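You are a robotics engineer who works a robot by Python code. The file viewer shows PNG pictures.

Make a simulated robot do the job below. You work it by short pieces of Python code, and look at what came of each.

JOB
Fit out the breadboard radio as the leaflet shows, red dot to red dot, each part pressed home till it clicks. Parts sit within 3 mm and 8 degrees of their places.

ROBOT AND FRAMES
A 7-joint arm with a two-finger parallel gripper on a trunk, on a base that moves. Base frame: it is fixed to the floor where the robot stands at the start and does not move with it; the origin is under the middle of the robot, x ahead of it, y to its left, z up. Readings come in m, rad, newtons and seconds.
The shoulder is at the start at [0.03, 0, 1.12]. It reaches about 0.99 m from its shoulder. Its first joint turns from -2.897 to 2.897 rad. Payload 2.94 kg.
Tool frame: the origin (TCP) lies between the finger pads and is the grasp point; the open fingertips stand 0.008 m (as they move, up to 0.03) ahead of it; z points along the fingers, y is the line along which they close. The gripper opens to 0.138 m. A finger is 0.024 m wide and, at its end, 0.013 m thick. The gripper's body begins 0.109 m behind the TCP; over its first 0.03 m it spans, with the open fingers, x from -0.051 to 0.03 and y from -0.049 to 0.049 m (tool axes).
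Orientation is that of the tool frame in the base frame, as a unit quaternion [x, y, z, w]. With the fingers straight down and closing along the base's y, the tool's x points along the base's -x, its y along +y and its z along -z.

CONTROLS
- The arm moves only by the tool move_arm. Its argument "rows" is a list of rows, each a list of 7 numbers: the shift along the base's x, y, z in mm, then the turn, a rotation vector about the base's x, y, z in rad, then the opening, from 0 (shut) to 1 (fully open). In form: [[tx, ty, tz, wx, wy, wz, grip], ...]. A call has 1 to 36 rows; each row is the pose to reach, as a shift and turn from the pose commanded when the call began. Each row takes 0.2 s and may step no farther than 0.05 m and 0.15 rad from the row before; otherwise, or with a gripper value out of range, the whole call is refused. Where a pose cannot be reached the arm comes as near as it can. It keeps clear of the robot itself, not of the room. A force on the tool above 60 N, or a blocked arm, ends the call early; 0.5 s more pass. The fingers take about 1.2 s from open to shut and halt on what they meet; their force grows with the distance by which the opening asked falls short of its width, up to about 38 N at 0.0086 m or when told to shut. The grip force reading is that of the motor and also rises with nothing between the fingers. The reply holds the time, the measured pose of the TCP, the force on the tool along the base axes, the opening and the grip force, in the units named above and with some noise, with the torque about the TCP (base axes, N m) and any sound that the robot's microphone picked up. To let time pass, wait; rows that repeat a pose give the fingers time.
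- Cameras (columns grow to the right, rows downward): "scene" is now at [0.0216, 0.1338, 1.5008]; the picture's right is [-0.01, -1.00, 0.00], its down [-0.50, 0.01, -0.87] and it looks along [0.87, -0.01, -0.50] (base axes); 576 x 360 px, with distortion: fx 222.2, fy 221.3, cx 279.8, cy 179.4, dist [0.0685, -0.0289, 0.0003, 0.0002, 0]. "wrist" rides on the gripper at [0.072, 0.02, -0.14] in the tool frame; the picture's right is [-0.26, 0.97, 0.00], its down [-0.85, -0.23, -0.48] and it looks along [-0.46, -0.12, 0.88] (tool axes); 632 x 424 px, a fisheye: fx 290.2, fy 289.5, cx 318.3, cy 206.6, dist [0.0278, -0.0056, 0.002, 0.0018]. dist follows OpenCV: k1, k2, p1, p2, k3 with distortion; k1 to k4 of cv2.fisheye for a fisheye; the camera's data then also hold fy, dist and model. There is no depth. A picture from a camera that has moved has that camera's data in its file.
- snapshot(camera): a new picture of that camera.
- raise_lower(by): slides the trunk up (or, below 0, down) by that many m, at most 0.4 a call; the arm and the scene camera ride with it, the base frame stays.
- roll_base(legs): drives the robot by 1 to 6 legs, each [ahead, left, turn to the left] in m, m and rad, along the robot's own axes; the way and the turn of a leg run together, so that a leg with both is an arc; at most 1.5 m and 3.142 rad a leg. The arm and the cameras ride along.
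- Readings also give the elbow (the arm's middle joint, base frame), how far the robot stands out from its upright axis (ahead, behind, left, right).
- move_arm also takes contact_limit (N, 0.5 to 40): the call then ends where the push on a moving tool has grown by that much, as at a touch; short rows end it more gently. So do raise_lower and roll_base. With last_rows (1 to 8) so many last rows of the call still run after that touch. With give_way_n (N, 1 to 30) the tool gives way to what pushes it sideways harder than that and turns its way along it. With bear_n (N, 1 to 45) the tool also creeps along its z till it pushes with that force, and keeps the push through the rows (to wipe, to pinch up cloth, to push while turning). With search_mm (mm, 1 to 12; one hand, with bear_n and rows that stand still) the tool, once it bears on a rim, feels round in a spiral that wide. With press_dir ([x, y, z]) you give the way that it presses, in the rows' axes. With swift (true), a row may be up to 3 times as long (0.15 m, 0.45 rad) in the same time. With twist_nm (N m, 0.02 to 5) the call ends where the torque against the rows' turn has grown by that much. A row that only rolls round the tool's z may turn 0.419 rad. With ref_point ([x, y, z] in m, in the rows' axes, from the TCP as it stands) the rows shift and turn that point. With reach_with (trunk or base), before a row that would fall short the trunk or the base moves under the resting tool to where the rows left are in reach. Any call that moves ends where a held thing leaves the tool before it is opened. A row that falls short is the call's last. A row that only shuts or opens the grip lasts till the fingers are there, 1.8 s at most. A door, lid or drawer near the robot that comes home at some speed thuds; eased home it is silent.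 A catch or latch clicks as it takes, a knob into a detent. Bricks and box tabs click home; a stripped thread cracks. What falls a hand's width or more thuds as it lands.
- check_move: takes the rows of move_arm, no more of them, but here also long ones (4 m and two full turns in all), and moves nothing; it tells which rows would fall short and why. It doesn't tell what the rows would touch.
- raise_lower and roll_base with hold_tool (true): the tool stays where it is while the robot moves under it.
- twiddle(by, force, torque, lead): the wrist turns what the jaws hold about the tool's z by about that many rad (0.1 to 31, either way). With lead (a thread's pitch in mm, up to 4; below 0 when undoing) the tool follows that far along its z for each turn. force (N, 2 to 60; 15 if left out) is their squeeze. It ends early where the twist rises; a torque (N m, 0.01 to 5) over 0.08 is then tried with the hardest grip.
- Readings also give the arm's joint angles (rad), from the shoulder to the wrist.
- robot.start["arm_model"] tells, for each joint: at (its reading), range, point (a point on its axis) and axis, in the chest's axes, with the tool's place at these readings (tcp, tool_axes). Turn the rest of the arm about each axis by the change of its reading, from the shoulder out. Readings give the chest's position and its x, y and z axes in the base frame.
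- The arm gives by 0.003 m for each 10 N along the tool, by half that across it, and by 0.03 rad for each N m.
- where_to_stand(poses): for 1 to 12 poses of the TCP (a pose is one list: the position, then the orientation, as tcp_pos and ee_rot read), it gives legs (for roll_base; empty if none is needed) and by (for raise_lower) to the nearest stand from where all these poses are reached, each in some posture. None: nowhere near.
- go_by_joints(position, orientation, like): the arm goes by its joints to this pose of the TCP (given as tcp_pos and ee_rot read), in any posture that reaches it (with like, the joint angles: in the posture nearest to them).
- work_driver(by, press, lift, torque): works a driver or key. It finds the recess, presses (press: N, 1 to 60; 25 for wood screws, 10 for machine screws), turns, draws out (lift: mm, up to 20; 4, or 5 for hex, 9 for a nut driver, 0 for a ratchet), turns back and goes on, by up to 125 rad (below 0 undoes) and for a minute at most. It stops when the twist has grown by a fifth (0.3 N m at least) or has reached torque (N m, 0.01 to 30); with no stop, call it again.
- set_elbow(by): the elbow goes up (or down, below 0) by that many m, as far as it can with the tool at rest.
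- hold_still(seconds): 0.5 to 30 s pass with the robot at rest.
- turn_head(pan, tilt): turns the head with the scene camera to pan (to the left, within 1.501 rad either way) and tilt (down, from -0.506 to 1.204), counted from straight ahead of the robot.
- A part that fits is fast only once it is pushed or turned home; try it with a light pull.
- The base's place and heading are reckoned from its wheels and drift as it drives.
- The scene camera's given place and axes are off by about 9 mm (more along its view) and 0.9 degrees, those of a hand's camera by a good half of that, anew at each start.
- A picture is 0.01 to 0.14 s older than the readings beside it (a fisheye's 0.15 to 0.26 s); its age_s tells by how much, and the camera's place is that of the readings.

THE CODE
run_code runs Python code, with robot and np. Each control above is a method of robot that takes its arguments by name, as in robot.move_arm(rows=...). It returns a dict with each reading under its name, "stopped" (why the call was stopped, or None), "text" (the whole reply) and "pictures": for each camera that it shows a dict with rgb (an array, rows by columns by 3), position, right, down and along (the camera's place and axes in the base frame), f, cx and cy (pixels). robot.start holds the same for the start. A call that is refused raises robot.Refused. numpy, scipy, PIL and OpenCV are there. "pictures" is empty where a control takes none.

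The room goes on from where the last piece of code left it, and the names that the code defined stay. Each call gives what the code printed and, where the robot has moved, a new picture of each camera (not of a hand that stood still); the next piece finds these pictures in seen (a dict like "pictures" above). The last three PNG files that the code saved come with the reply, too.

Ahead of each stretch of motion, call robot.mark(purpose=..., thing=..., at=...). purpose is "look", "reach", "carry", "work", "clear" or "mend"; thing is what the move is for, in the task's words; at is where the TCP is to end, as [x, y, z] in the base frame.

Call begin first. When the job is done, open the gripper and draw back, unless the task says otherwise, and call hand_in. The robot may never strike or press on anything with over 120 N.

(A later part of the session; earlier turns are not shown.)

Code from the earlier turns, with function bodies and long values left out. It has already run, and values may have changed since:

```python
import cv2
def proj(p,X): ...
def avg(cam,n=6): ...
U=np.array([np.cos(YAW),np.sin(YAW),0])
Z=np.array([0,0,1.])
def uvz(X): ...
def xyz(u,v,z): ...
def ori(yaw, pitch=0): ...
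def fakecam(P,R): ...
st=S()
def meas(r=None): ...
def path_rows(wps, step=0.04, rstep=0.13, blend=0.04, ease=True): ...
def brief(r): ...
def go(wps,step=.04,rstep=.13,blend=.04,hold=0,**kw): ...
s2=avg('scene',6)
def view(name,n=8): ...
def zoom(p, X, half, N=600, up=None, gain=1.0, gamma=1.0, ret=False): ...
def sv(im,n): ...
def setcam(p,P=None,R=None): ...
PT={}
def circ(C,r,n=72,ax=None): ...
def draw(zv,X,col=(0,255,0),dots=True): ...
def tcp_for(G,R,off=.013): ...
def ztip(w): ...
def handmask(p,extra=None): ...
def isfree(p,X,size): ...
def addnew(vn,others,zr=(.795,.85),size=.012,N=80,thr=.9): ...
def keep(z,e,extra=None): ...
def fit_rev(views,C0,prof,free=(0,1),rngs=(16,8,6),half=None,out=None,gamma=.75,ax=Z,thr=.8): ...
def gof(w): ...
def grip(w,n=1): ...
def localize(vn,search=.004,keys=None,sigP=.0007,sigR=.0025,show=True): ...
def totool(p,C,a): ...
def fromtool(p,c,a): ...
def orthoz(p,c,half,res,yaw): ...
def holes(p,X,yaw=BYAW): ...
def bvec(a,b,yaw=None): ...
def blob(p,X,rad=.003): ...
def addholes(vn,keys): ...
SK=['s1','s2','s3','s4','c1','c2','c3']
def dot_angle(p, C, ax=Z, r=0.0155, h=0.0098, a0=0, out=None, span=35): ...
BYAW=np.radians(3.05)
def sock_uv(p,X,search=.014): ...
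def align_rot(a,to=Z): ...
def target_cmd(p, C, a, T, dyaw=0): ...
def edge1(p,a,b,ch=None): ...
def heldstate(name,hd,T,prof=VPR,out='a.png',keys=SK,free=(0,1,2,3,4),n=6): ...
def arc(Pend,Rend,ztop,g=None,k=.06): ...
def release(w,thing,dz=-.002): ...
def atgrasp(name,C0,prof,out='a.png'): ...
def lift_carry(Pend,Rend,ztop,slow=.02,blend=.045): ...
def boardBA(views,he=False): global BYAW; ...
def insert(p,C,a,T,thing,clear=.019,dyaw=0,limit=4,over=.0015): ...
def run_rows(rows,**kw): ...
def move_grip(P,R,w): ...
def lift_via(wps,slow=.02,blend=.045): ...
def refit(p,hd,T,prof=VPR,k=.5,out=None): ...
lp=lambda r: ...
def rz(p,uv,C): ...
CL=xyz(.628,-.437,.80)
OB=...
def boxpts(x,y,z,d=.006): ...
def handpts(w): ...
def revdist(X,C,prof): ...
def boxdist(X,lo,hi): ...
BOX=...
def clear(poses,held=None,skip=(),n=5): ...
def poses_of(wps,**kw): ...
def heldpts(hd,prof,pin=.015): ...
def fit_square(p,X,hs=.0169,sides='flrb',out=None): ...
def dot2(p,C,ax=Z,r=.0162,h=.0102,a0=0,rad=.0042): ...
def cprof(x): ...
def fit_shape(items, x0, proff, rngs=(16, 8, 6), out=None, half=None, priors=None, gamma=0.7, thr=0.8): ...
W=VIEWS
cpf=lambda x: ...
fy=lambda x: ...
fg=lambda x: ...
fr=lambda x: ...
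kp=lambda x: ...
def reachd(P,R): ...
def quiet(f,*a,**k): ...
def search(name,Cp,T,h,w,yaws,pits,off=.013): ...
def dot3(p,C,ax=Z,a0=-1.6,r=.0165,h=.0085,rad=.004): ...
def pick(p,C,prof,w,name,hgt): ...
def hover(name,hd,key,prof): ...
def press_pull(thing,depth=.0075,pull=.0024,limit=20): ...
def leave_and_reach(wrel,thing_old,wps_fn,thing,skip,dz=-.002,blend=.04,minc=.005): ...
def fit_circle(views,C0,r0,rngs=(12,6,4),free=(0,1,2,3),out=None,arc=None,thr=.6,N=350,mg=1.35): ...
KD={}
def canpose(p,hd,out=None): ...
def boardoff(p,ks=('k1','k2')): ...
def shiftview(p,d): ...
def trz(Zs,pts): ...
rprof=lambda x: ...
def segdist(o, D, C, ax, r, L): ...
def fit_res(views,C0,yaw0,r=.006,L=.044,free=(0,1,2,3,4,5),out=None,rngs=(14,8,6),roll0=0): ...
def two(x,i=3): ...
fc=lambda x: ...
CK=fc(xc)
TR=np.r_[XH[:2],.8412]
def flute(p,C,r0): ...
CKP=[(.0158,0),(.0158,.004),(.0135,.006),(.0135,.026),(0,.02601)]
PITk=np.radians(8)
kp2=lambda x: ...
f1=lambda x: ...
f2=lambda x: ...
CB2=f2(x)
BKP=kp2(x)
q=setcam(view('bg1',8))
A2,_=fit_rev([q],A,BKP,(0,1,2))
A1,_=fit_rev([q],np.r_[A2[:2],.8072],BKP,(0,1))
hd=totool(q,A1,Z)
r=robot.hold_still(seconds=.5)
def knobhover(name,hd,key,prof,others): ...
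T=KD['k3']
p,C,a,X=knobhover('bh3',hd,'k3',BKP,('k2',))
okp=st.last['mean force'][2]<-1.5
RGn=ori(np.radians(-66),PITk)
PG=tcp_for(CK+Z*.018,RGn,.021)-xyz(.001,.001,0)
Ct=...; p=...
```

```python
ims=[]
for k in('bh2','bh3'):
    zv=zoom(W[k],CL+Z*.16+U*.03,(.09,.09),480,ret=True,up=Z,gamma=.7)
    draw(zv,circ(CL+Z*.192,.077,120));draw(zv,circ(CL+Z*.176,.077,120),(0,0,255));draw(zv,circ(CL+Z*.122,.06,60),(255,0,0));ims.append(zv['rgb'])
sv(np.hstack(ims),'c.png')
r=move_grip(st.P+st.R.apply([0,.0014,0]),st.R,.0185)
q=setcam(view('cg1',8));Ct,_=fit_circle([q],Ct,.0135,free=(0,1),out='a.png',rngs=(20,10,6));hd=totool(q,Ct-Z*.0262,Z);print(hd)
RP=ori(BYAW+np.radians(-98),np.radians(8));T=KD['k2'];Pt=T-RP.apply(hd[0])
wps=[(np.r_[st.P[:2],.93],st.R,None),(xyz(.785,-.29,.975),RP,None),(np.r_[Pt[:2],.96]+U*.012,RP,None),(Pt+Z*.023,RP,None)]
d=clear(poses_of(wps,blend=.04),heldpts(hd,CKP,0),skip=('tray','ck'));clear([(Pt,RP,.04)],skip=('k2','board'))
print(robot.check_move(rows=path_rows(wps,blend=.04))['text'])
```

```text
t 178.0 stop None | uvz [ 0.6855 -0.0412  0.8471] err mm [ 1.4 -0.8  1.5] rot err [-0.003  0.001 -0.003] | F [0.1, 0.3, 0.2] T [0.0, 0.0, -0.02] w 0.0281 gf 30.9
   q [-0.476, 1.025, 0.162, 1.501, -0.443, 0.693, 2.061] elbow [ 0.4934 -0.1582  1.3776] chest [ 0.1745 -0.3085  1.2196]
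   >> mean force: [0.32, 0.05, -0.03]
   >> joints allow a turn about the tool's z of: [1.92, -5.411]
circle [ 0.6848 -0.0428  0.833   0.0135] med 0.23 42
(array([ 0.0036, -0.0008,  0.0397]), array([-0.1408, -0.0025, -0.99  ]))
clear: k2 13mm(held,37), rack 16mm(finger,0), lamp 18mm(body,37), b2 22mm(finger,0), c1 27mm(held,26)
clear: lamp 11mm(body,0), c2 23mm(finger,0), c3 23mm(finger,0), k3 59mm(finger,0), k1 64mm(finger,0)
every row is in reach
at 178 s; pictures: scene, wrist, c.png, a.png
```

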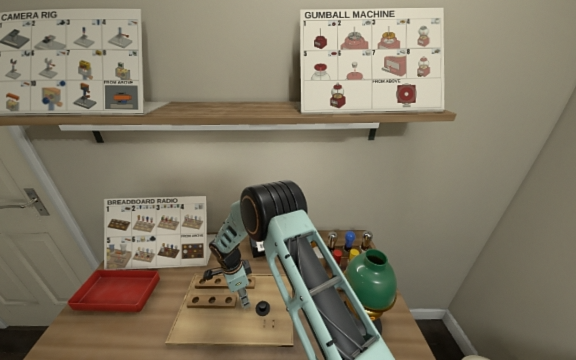

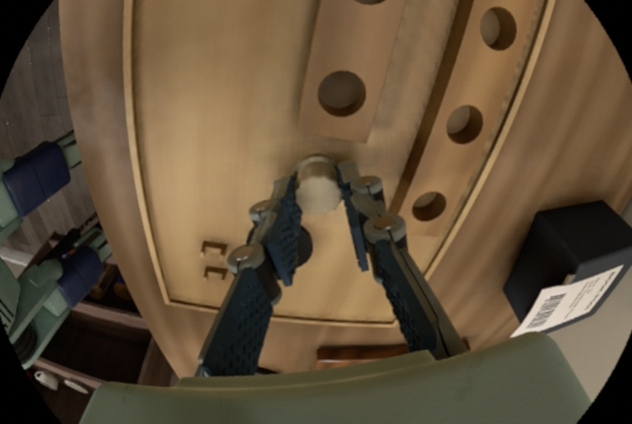

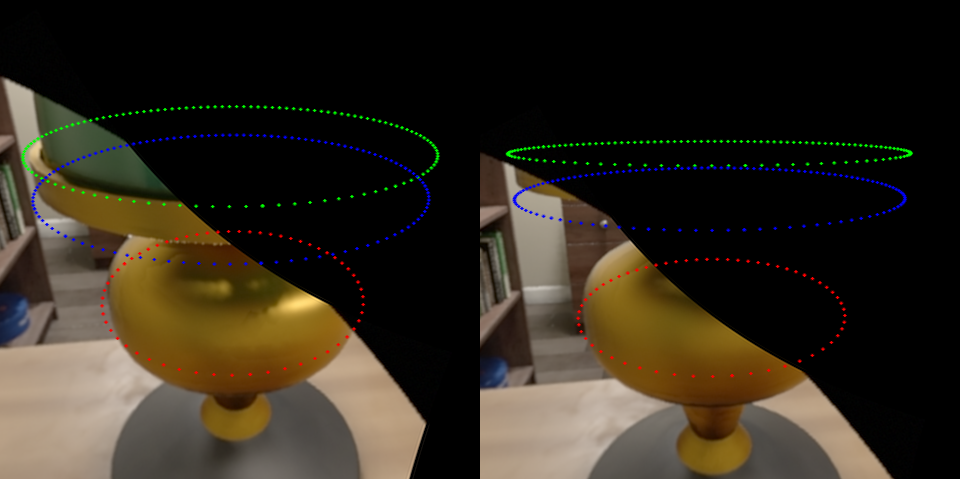

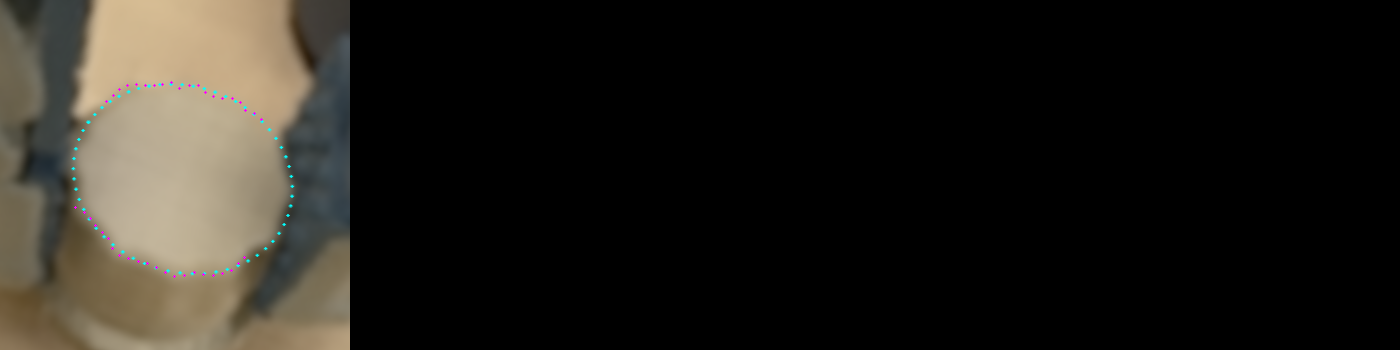

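```python
hd=(np.array([hd[0][0],-.0003,hd[0][2]]),hd[1])
def lift_via(wps,slow=.012,blend=.04):
    P0=st.P.copy()
    rows=[[0,0,slow*1000*f,0,0,0,st.g] for f in(.3,1.0)]
    st.P=P0+Z*slow;r2=path_rows(wps,blend=blend);st.P=P0
    for q in r2:q[2]+=slow*1000
    r2.insert(-1,[float(.2*a+.8*b) for a,b in zip(r2[-2],r2[-1])])
    return run_rows(rows+r2)
robot.mark(purpose='carry',thing='cream knob',at=list(map(float,Pt)))
r=lift_via(wps)
p,C,a,X=knobhover('ch1',hd,'k2',CKP,('k1',))
C0,a0=fromtool(p,*hd);Ct,_=fit_circle([p],C0+a0*.0262,.0135,free=(0,1),rngs=(10,6));print('top dev',uvz(Ct-C0-a0*.0262)*1000,'rigid-nominal',uvz(C0-KD['k2'])*1000)
```

```text
t 181.9 stop None | uvz [ 0.7662 -0.4432  0.8987] err mm [-0.3 -1.8  0.3] rot err [-0.    -0.    -0.002] | F [-0.8, 0.3, -0.4] T [0.01, 0.0, -0.02] w 0.0281 gf 31.2
   q [0.209, 0.948, 0.075, 1.45, -0.297, 0.754, 1.702] elbow [ 0.5075 -0.373   1.4043] chest [ 0.1744 -0.3086  1.2194]
   >> joints allow a turn about the tool's z of: [2.094, -5.236]
fit [ 0.7661 -0.4445  0.859 ] tilt deg [0. 0.] med mm 0.11 n 45
in-hand change mm [-0.0611 -0.0458  0.    ] axis [-0.0028 -0.001   1.    ]
k1 off [-0.3422  0.3539  0.    ]
circle [ 0.7647 -0.4414  0.8356  0.0269] med 0.19 75
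k2 near arc off [-0.9194  1.8503  0.    ]
knob-nominal [ 0.5322 -1.2741 23.3802]
circle [ 0.7651 -0.4441  0.8852  0.0135] med 0.39 34
top dev [-1.0125  0.385  -0.    ] rigid-nominal [ 0.5933 -1.2283 23.3802]
at 182 s; pictures: scene, wrist, a.png, b.png
```

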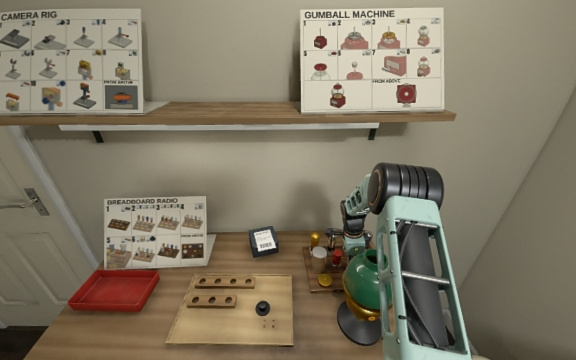

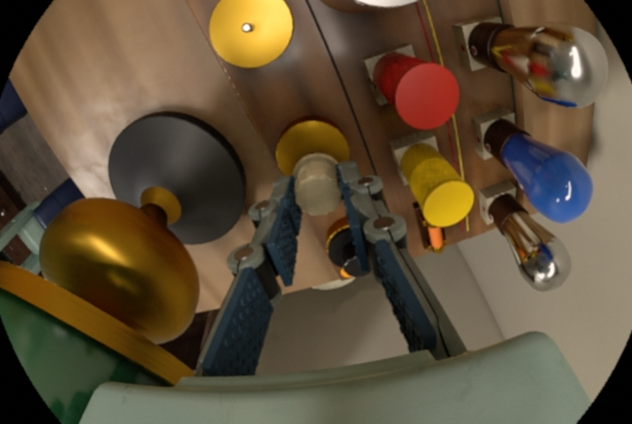

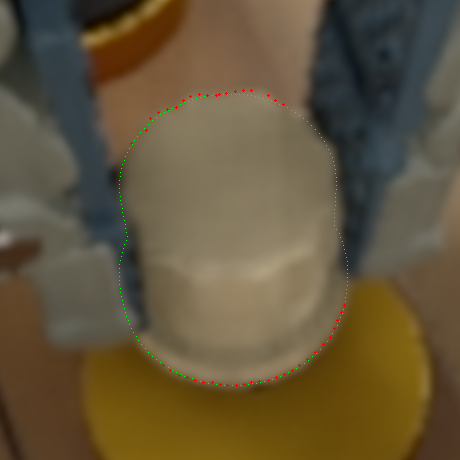

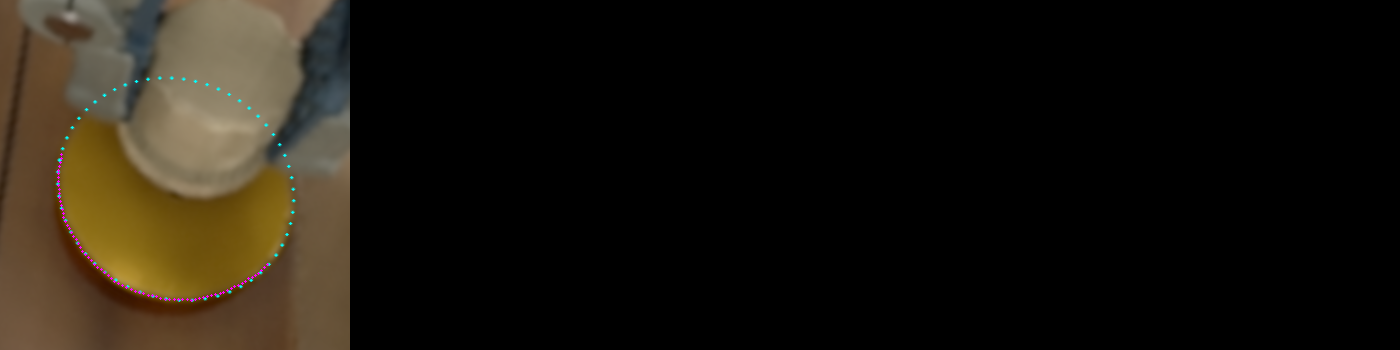

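```python
T=KD['k2']+xyz(-.0008,.0005,0)
ok=insert(p,C,a,T,'cream knob',clear=.018,over=.0015)
if ok or 'snap' in st.last['text']: press_pull('cream knob',pull=.0016)
p,C,a,X=knobhover('ch2',hd,'k2',CKP,('k1',))
```

```text
t 183.9 stop stopped in row 7: the force on the tool changed by as much as was asked; the commanded pose now lies on the row's line, as far along as the tool got | uvz [ 0.7658 -0.4394  0.8866] err mm [0.5 0.2 0. ] rot err [-0.001 -0.003 -0.002] | F [0.7, -0.9, 0.3] T [-0.06, -0.01, 0.02] w 0.0281 gf 30.6
   q [0.199, 0.969, 0.068, 1.45, -0.297, 0.733, 1.71] elbow [ 0.5143 -0.3724  1.3942] chest [ 0.1745 -0.3086  1.2194]
   >> joints allow a turn about the tool's z of: [2.094, -5.236]
   >> stopped in row 7: the force on the tool changed by as much as was asked; the commanded pose now lies on the row's line, as far along as the tool got
height over seat mm 11.6
fit [ 0.7656 -0.4416  0.8469] tilt deg [0. 0.] med mm 0.11 n 47
in-hand change mm [-0.1009 -0.0547  0.    ] axis [-0.0027  0.001   1.    ]
k1 off [0.1816 0.8339 0.    ]
circle [ 0.7658 -0.4423  0.8356  0.0269] med 0.09 71
k2 near arc off [0.1922 0.964  0.    ]
knob-nominal [-0.0139  1.6423 11.3108]
at 184 s; pictures: scene, wrist, a.png, b.png
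```

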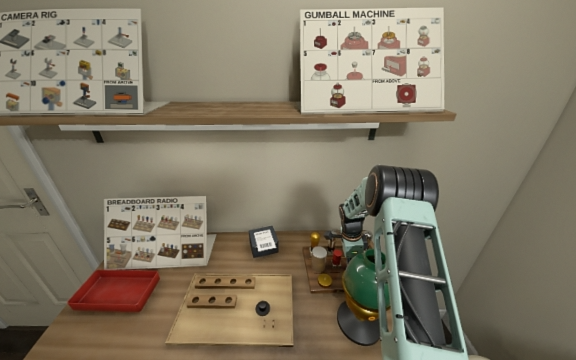

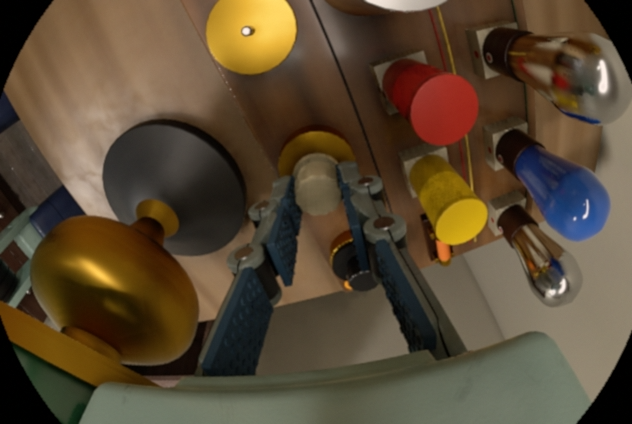

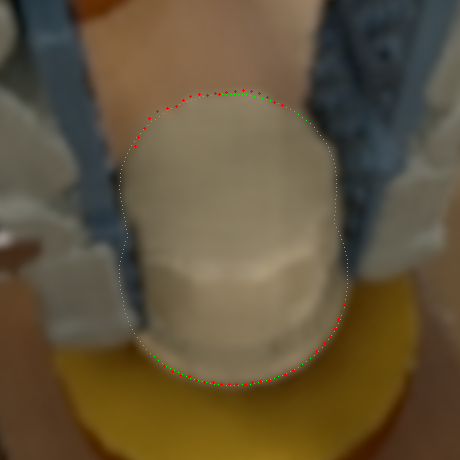

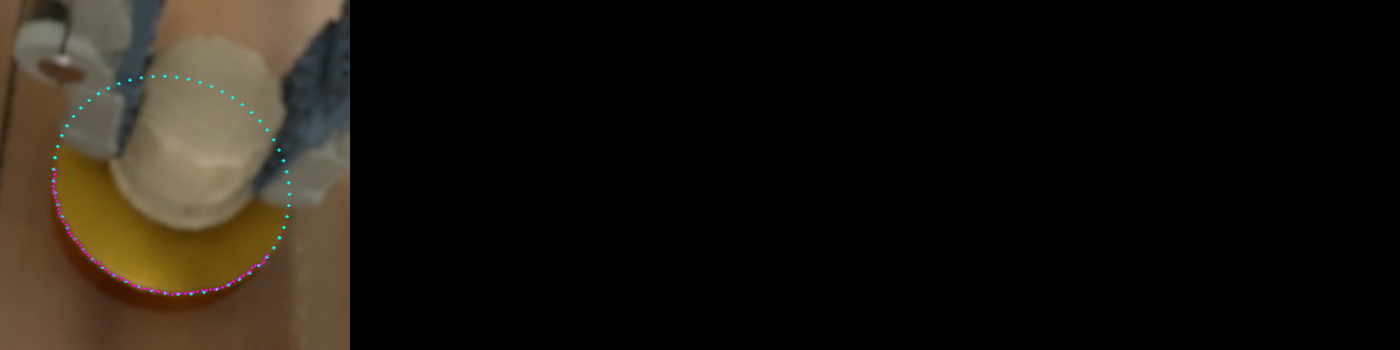

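```python
d=xyz(.0002,-.001,0)
robot.mark(purpose='work',thing='cream knob',at=list(map(float,st.Pt+d)))
r=run_rows([[float(d[0]*1000),float(d[1]*1000),0.3,0,0,0,st.g]])
r=run_rows([[0,0,0,0,0,0,st.g]]*5,bear_n=10,search_mm=2,press_dir=[0,0,-1])
print('height',(meas()[0][2]-st.Pt[2])*1000)
p,C,a,X=knobhover('ch3',hd,'k2',CKP,('k1',))
```

```text
t 184.1 stop None | uvz [ 0.7658 -0.4394  0.8866] err mm [ 0.3  1.2 -0.3] rot err [-0.001 -0.003 -0.002] | F [0.0, -1.4, -1.1] T [-0.02, -0.03, -0.02] w 0.0281 gf 30.9
   q [0.199, 0.97, 0.068, 1.45, -0.297, 0.733, 1.71] elbow [ 0.5143 -0.3724  1.3942] chest [ 0.1745 -0.3086  1.2194]
   >> joints allow a turn about the tool's z of: [2.094, -5.236]
t 186.3 stop stopped in row 5: it sank and bears again, or is held from two sides; the commanded pose is now the measured one | uvz [ 0.7667 -0.4411  0.8756] err mm [0. 0. 0.] rot err [0. 0. 0.] | F [-2.6, -1.2, 3.1] T [0.02, -0.08, -0.05] w 0.0281 gf 30.5
   q [0.195, 0.998, 0.063, 1.428, -0.293, 0.733, 1.707] elbow [ 0.5163 -0.3736  1.3853] chest [ 0.1739 -0.3084  1.2193]
   >> mean force: [-0.52, -0.79, 4.67]
   >> joints allow a turn about the tool's z of: [2.094, -5.236]
   >> the tool went since the first touch: [0.0003, -0.0003, -0.0008]
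   >> heard: snap
   >> stopped in row 5: it sank and bears again, or is held from two sides; the commanded pose is now the measured one
height 0.5952867593752575
fit [ 0.7666 -0.4429  0.8358] tilt deg [0. 0.] med mm 0.17 n 46
in-hand change mm [-0.1078 -0.1683  0.    ] axis [ 0.0053 -0.0002  1.    ]
k1 off [1.0711 0.0518 0.    ]
circle [ 0.7665 -0.4428  0.8356  0.0269] med 0.09 65
k2 near arc off [0.9459 0.4142 0.    ]
knob-nominal [0.9866 0.3651 0.1266]
at 186 s; pictures: scene, wrist, a.png, b.png
```

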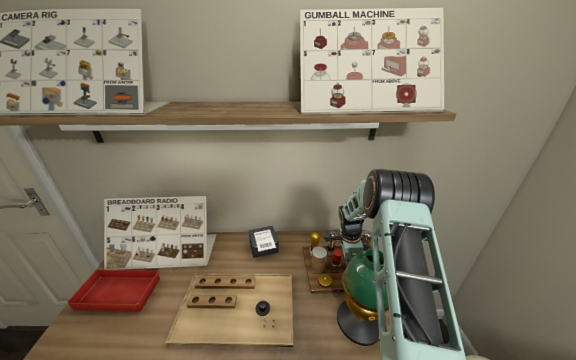

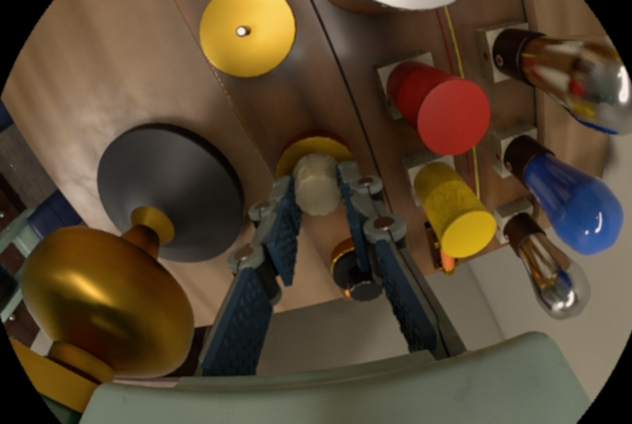

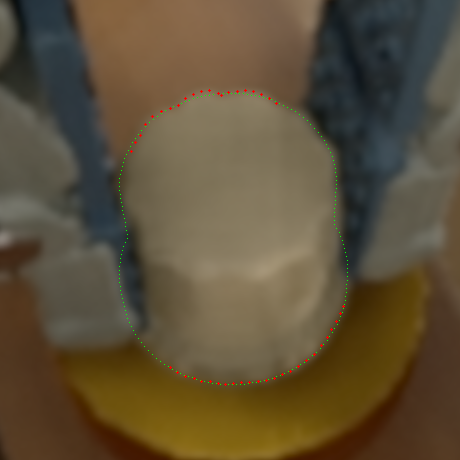

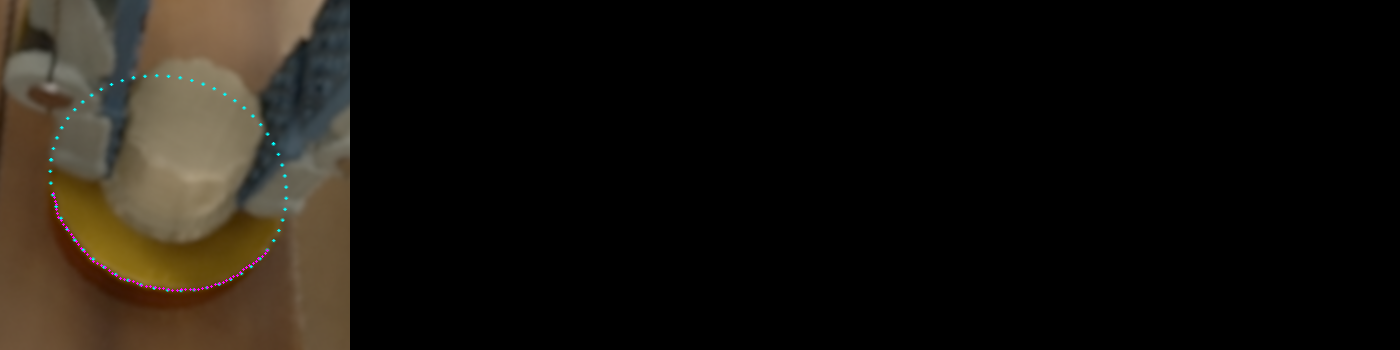

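```python
press_pull('cream knob',pull=.0023)
okp=st.last['mean force'][2]<-1.5
del OB['ck'];OB['k2']=(np.r_[KD['k2'][:2],.822],OB['k3'][1])
RGn=ori(np.radians(-36),PITk)
PG=tcp_for(CB2+Z*.0185,RGn,.021)
if okp and leave_and_reach(.041,'cream knob',lambda:[(np.r_[st.P[:2],.905],st.R,st.g),(np.r_[st.P[:2],.955]+U*.008,st.R,st.g),(xyz(.775,-.29,.955),st.R,None),(np.r_[PG[:2],.91],RGn,gof(.044)),(PG,RGn,None)],'black knob',('tray','b2','k2','board'),dz=-.0015):
    p=setcam(view('dg0',8));A,_=fit_rev([p],CB2,BKP,(0,1,2),out='a.png',rngs=(20,10,6));c,a=totool(p,A,Z);print(c,a)
```

```text
t 186.9 stop None | uvz [ 0.7668 -0.4411  0.8756] err mm [ 0.1 -0.  -2.3] rot err [0. 0. 0.] | F [-3.9, -1.9, -1.1] T [0.03, -0.07, -0.02] w 0.0281 gf 30.3
   q [0.195, 0.997, 0.063, 1.429, -0.291, 0.733, 1.707] elbow [ 0.5156 -0.374   1.3872] chest [ 0.1743 -0.3085  1.2193]
   >> mean force: [-2.55, -1.46, -1.99]
   >> joints allow a turn about the tool's z of: [2.094, -5.236]
pull [-2.55, -1.46, -1.99] rose mm 0.0
clear: lamp 13mm(body,0), c1 19mm(finger,12), c2 22mm(finger,0), c3 23mm(finger,0), rack2 45mm(finger,32)
t 187.6 stop None | uvz [ 0.7672 -0.4408  0.8754] err mm [ 0.5  0.3 -1. ] rot err [0. 0. 0.] | F [0.6, -0.2, -0.3] T [-0.01, -0.02, -0.02] w 0.0409 gf 0.1
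   q [0.195, 0.998, 0.063, 1.426, -0.291, 0.735, 1.705] elbow [ 0.5192 -0.3723  1.3838] chest [ 0.1745 -0.3085  1.2194]
   >> mean force: [0.19, -0.05, -0.11]
   >> joints allow a turn about the tool's z of: [2.094, -5.236]
t 191.3 stop None | uvz [ 0.6623 -0.1065  0.8442] err mm [-1.  -0.3 -1.9] rot err [ 0.002 -0.001  0.002] | F [-0.7, -0.4, 1.1] T [0.03, 0.01, 0.0] w 0.0439 gf 0.1
   q [-0.363, 0.911, 0.161, 1.805, -0.618, 0.436, 1.641] elbow [ 0.4888 -0.1975  1.4174] chest [ 0.1743 -0.3085  1.2192]
   >> joints allow a turn about the tool's z of: [2.793, -5.061]
fit [ 0.6669 -0.1064  0.8088] tilt deg [0. 0.] med mm 0.12 n 66
[0.0019 0.0023 0.0366] [-0.1401  0.0028 -0.9901]
at 191 s; pictures: scene, wrist, a.png
```

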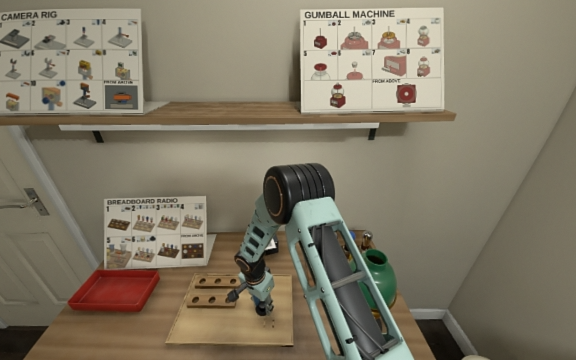

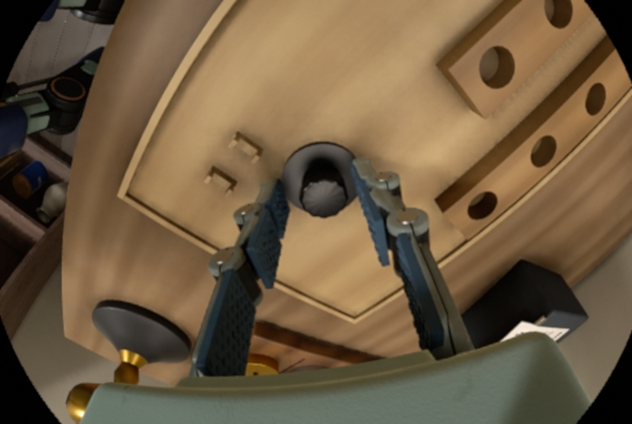

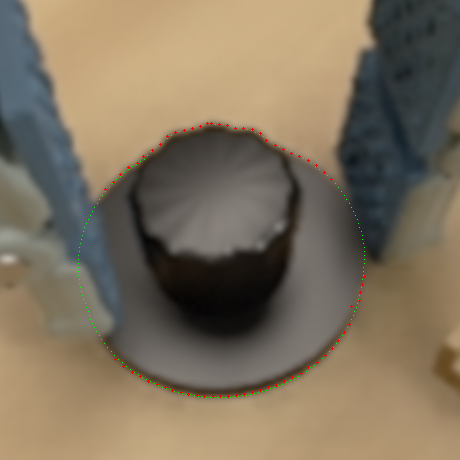

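```python
r=move_grip(st.P+st.R.apply([-.001,.0024,0])+Z*.002,st.R,.0185)
q=setcam(view('dg1',8));A,_=fit_rev([q],A,BKP,(0,1,2),out='c.png');hd=totool(q,A,Z);print(hd)
RP=ori(np.radians(-32),PITk);T=KD['k1'];Pt=T-RP.apply(hd[0])
wps=[(np.r_[st.P[:2],.925],st.R,None),(np.r_[Pt[:2],.935],RP,None),(Pt+Z*.021,RP,None)]
d=clear(poses_of(wps,blend=.04),heldpts(hd,BKP,0),skip=('tray','b2'));clear([(Pt,RP,.04)],skip=('k1','board'))
if d>.008 and .024<st.last['gripper_width']<.03:
    robot.mark(purpose='carry',thing='black knob',at=list(map(float,Pt)))
    r=lift_via(wps)
    p,C,a,X=knobhover('dh1',hd,'k1',BKP,())
    fit_rev([p],C,BKP,(0,1,2),ax=a)
```

```text
t 192.3 stop None | uvz [ 0.665  -0.1052  0.8478] err mm [-0.5 -0.3 -0.4] rot err [ 0.004 -0.001  0.002] | F [1.4, -0.2, -0.2] T [0.02, -0.01, 0.03] w 0.0277 gf 30.6
   q [-0.36, 0.908, 0.166, 1.796, -0.614, 0.447, 1.635] elbow [ 0.4859 -0.1987  1.416 ] chest [ 0.1744 -0.3086  1.2191]
   >> mean force: [-0.02, 0.3, 0.64]
   >> joints allow a turn about the tool's z of: [2.793, -5.061]
fit [ 0.6672 -0.1063  0.8077] tilt deg [0. 0.] med mm 0.09 n 51
(array([ 0.0035, -0.0004,  0.0397]), array([-0.1396,  0.0041, -0.9902]))
clear: k1 12mm(held,24), c1 20mm(finger,24), lamp 25mm(body,24), board 35mm(held,24), k2 50mm(held,24)
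clear: c1 15mm(finger,0), lamp 24mm(body,0), k2 39mm(finger,0), c2 68mm(finger,0), s1 95mm(body,0)
t 195.2 stop None | uvz [ 0.7605 -0.3413  0.8971] err mm [1.6 0.5 0.5] rot err [-0.003 -0.006 -0.   ] | F [-1.1, 0.6, -0.6] T [-0.02, -0.01, 0.04] w 0.0277 gf 31.0
   q [0.239, 0.88, 0.311, 1.674, -0.602, 0.565, 1.002] elbow [ 0.4958 -0.3736  1.427 ] chest [ 0.1745 -0.3086  1.2193]
   >> joints allow a turn about the tool's z of: [3.316, -4.363]
fit [ 0.7622 -0.3431  0.8566] tilt deg [0. 0.] med mm 0.19 n 49
in-hand change mm [0.0224 0.0994 0.    ] axis [-0.0006  0.0077  1.    ]
circle [ 0.7601 -0.3432  0.8358  0.0269] med 0.11 73
k1 near arc off [-0.2923 -0.0039  0.    ]
knob-nominal [ 1.7521  0.1248 20.7897]
fit [ 0.7622 -0.3431  0.8564] tilt deg [0. 0.] med mm 0.19 n 45
at 195 s; pictures: scene, wrist, c.png, a.png, b.png
```

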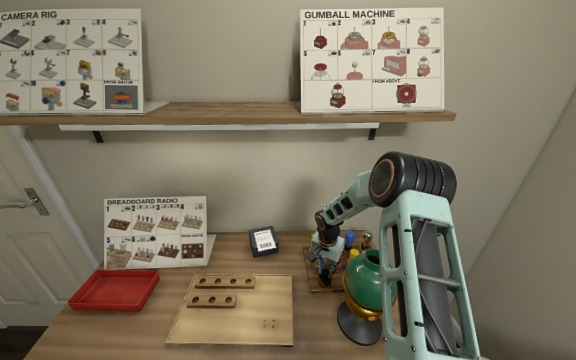

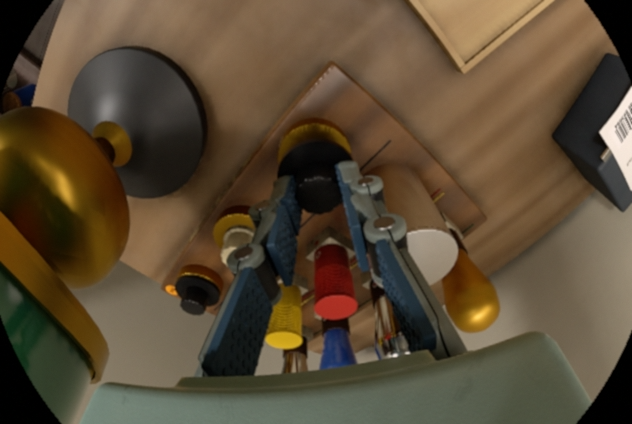

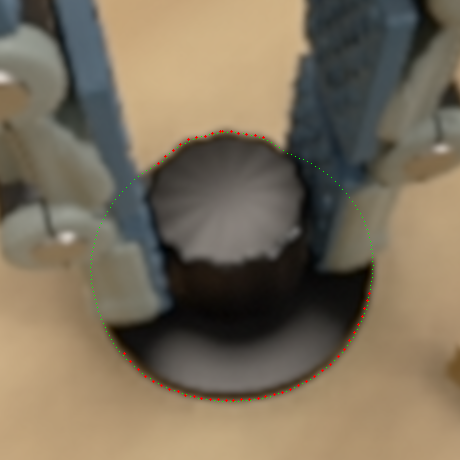

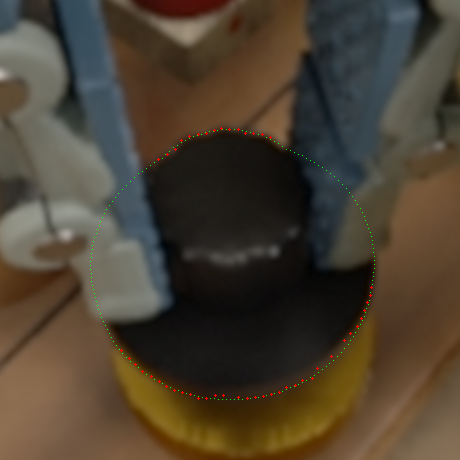

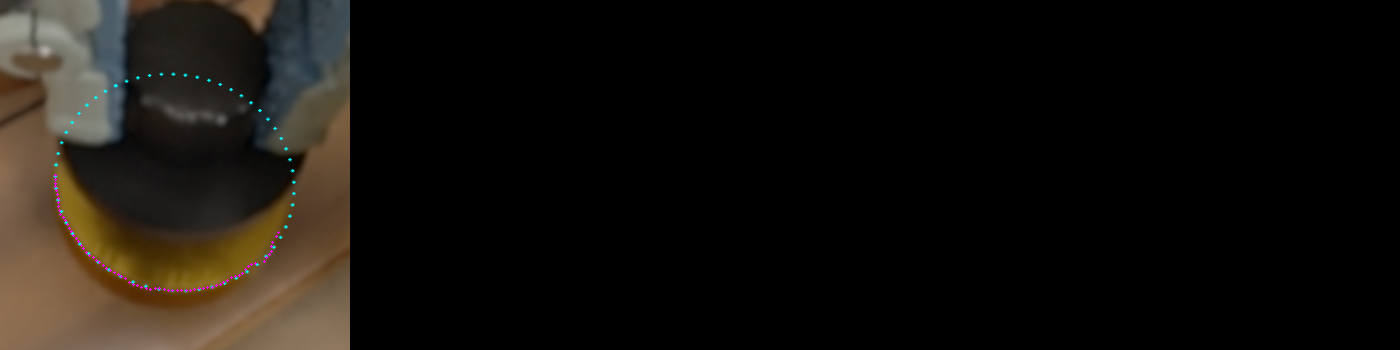

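```python
T=KD['k1']+xyz(0,-.0002,0)
am=(a+Z)/np.linalg.norm(a+Z)
ok=insert(p,C,am,T,'black knob',clear=.018,over=.0015)
if ok or 'snap' in st.last['text']: press_pull('black knob',pull=.0018)
p,C,a,X=knobhover('dh2',hd,'k1',BKP,())
```

```text
t 196.9 stop stopped in row 6: the force on the tool changed by as much as was asked; the commanded pose now lies on the row's line, as far along as the tool got | uvz [ 0.7577 -0.3435  0.8878] err mm [ 0.6 -1.2 -0. ] rot err [ 0.002 -0.003  0.   ] | F [-0.5, -0.6, 0.2] T [0.01, 0.02, 0.04] w 0.0277 gf 30.9
   q [0.243, 0.89, 0.305, 1.681, -0.602, 0.545, 1.0] elbow [ 0.4985 -0.3686  1.4201] chest [ 0.1743 -0.3085  1.2193]
   >> joints allow a turn about the tool's z of: [3.316, -4.363]
   >> stopped in row 6: the force on the tool changed by as much as was asked; the commanded pose now lies on the row's line, as far along as the tool got
height over seat mm 12.0
fit [ 0.7594 -0.3437  0.8485] tilt deg [0. 0.] med mm 0.13 n 48
in-hand change mm [0.0507 0.0158 0.    ] axis [-0.0014 -0.0009  1.    ]
circle [ 0.7613 -0.3437  0.8358  0.0269] med 0.11 57
k1 near arc off [ 0.8973 -0.5144  0.    ]
knob-nominal [-0.9798 -0.54   12.7196]
at 197 s; pictures: scene, wrist, a.png, b.png
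```

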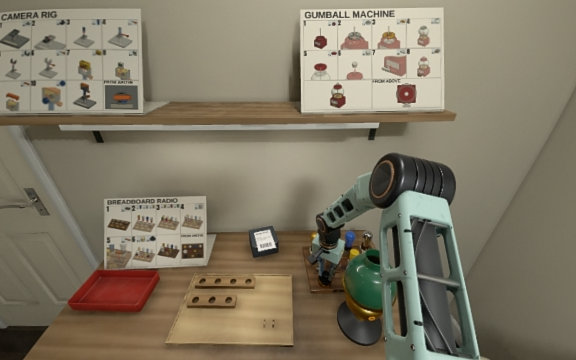

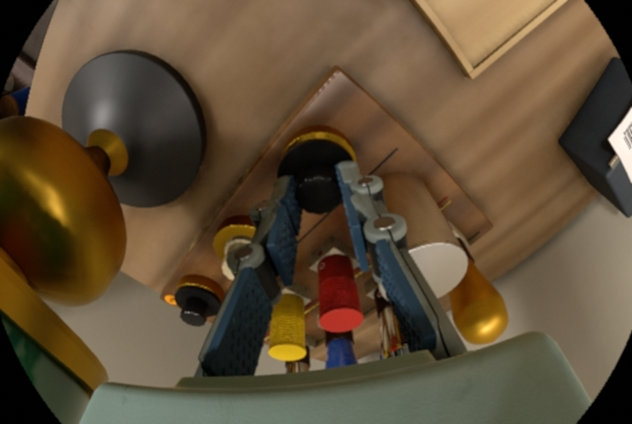

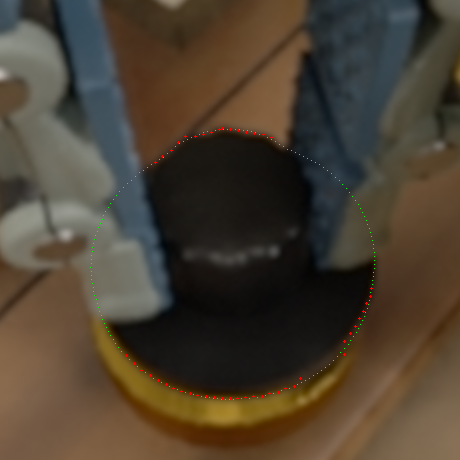

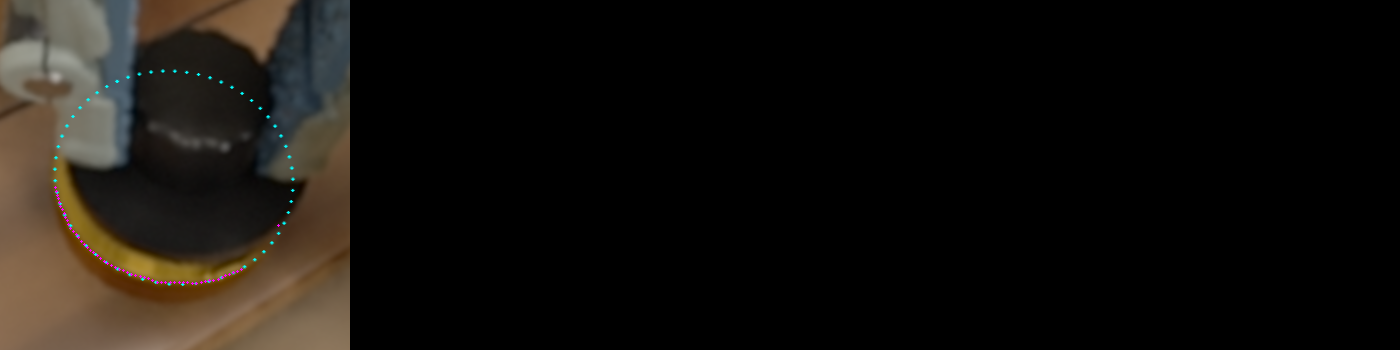

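```python
d=xyz(.0016,.0001,0)
robot.mark(purpose='work',thing='black knob',at=list(map(float,st.Pt+d)))
r=run_rows([[float(d[0]*1000),float(d[1]*1000),0.4,0,0,0,st.g]])
r=run_rows([[0,0,0,0,0,0,st.g]]*5,bear_n=10,search_mm=2,press_dir=[0,0,-1])
print('height',(meas()[0][2]-st.Pt[2])*1000)
if 'snap' in r['text']: press_pull('black knob',pull=.0026)
p,C,a,X=knobhover('dh3',hd,'k1',BKP,())
```

```text
t 197.6 stop None | uvz [ 0.7599 -0.342   0.8882] err mm [ 1.2  0.2 -0. ] rot err [ 0.002 -0.003  0.   ] | F [0.4, -0.4, -0.4] T [0.0, 0.01, 0.01] w 0.0277 gf 30.4
   q [0.241, 0.894, 0.307, 1.674, -0.6, 0.548, 1.0] elbow [ 0.5008 -0.3721  1.4204] chest [ 0.1745 -0.3085  1.2193]
   >> joints allow a turn about the tool's z of: [3.316, -4.363]
t 199.8 stop stopped in row 5: it sank and bears again, or is held from two sides; the commanded pose is now the measured one | uvz [ 0.7585 -0.3413  0.8754] err mm [0. 0. 0.] rot err [0. 0. 0.] | F [-2.0, -0.8, 3.6] T [0.03, 0.01, 0.01] w 0.0277 gf 30.3
   q [0.23, 0.92, 0.291, 1.662, -0.604, 0.532, 1.004] elbow [ 0.5047 -0.3734  1.4137] chest [ 0.1739 -0.3084  1.2192]
   >> mean force: [-0.17, -0.04, 3.98]
   >> joints allow a turn about the tool's z of: [3.316, -4.363]
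   >> the tool went since the first touch: [0.0004, 0.0, -0.0007]
   >> heard: snap
   >> stopped in row 5: it sank and bears again, or is held from two sides; the commanded pose is now the measured one
height -0.3914128411733886
t 200.5 stop None | uvz [ 0.7586 -0.3414  0.8754] err mm [ 0.1 -0.  -2.6] rot err [ 0.     0.002 -0.   ] | F [-3.2, -1.0, -2.6] T [0.0, 0.05, -0.02] w 0.0277 gf 30.7
   q [0.232, 0.918, 0.291, 1.663, -0.602, 0.532, 1.002] elbow [ 0.5047 -0.3734  1.4137] chest [ 0.1743 -0.3085  1.2192]
   >> mean force: [-2.27, -1.3, -1.8]
   >> joints allow a turn about the tool's z of: [3.316, -4.363]
pull [-2.27, -1.3, -1.8] rose mm 0.0
fit [ 0.7606 -0.3431  0.8368] tilt deg [0. 0.] med mm 0.13 n 51
in-hand change mm [ 0.1189 -0.1894  0.    ] axis [ 0.0015 -0.0008  1.    ]
circle [ 0.7621 -0.3443  0.8358  0.0269] med 0.23 61
k1 near arc off [ 1.7491 -1.0893  0.    ]
knob-nominal [0.2154 0.0951 0.9832]
at 201 s; pictures: scene, wrist, a.png, b.png
```

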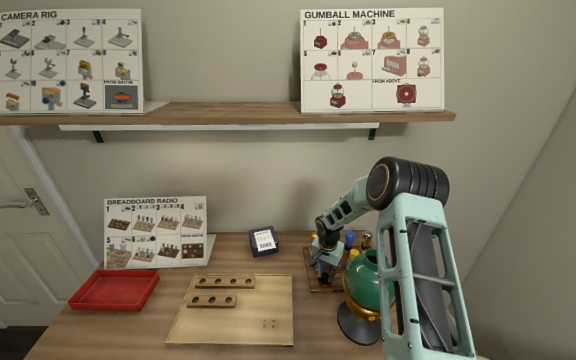

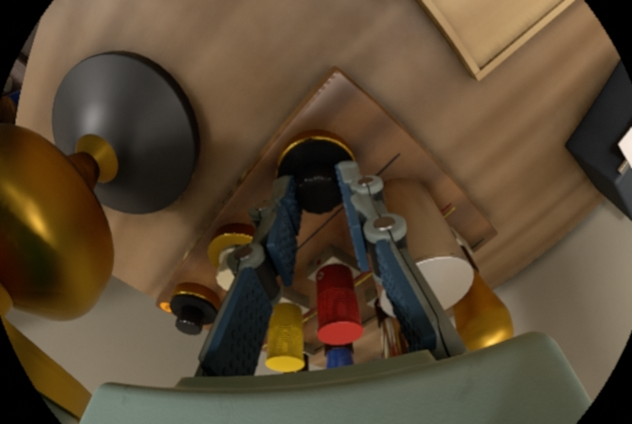

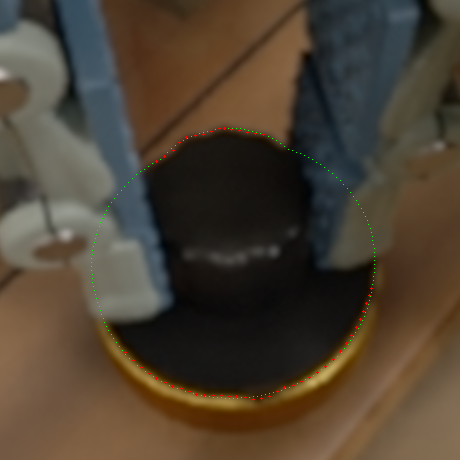

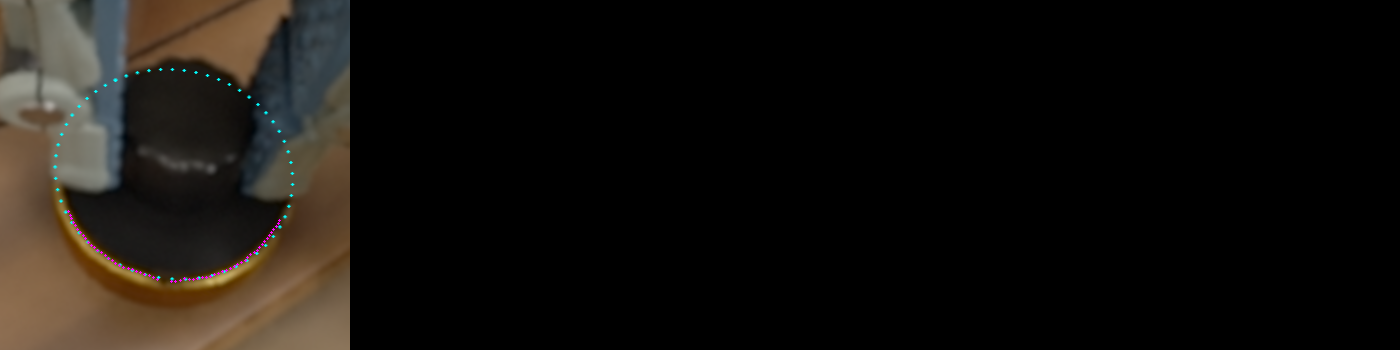

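```python
del OB['b2']
pts=np.array([PT[k]+Z*z for k in SK for z in(0,.06)]+list(KD.values())+[TR])
fq=dict(W['dh3']);fq['w']=.1379;handmask(fq)
best=[]
for u_ in(.74,.78):
  for v_ in(-.24,-.2,-.16):
    for yw in(-10,-32,-50,-70):
      for pit in(15,25):
        P=xyz(u_,v_,1.05);R=ori(np.radians(yw),np.radians(pit));uv=proj(fakecam(P,R),pts)
        sc=np.mean([0<=a<631 and 0<=b<423 and fq['free'][int(b),int(a)]>6 for a,b in uv]);best.append((round(sc,2),u_,v_,yw,pit))
best.sort(key=lambda b:(-b[0],-b[2],abs(b[3]+32)));print(best[:6])
_,u_,v_,yw,pit=best[0];P=xyz(u_,v_,1.05);R=ori(np.radians(yw),np.radians(pit))
g_=st.g;st.g=gof(.041);wps=[(np.r_[st.P[:2],.97],st.R,st.g),(P,R,1.0)]
d=clear(poses_of(wps,blend=.04),skip=('k1','board'));st.g=g_
if d>.01:
    release(.041,'black knob',dz=-.0015)
    robot.mark(purpose='clear',thing='breadboard radio',at=list(map(float,P)))
    go(wps,blend=.04,hold=1)
    p=setcam(view('end',10));sv(zoom(p,xyz(.84,-.43,.86),(.19,.14),1300,up=Z+.2*U,gamma=.8),'a.png')
    s9=avg('scene',8);sv(np.hstack([cv2.resize(s['rgb'][215:355,240:410],None,fx=4,fy=4,interpolation=cv2.INTER_CUBIC) for s in(s2,s9)]),'b.png')
```

```text
[(np.float64(1.0), 0.74, -0.16, -50, 15), (np.float64(1.0), 0.74, -0.16, -50, 25), (np.float64(1.0), 0.78, -0.16, -50, 15), (np.float64(1.0), 0.74, -0.16, -70, 15), (np.float64(1.0), 0.74, -0.16, -70, 25), (np.float64(1.0), 0.78, -0.16, -70, 15)]
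clear: c1 15mm(finger,2), lamp 24mm(body,0), k2 42mm(finger,0), c2 68mm(finger,2), shelf 93mm(wrist,14)
t 201.2 stop None | uvz [ 0.7603 -0.3416  0.8782] err mm [ 1.8 -0.2  1.7] rot err [0. 0. 0.] | F [-1.1, 0.4, 0.0] T [0.02, 0.02, 0.03] w 0.0402 gf 0.0
   q [0.232, 0.92, 0.293, 1.66, -0.602, 0.536, 1.0] elbow [ 0.5047 -0.3734  1.4137] chest [ 0.1745 -0.3085  1.2193]
   >> mean force: [0.15, -0.02, 0.02]
   >> joints allow a turn about the tool's z of: [3.316, -4.363]
t 203.5 stop None | uvz [ 0.7402 -0.1623  1.0505] err mm [ 0.2 -2.3  0.5] rot err [-0.002  0.002 -0.004] | F [0.0, 0.5, -0.2] T [0.0, 0.0, 0.01] w 0.1383 gf 0.1
   q [-0.199, 0.614, 0.274, 1.618, -0.524, 0.92, 1.607] elbow [ 0.4333 -0.2544  1.4954] chest [ 0.1746 -0.3095  1.2198]
   >> joints allow a turn about the tool's z of: [2.443, -5.061]
at 204 s; pictures: scene, wrist, a.png, b.png
```

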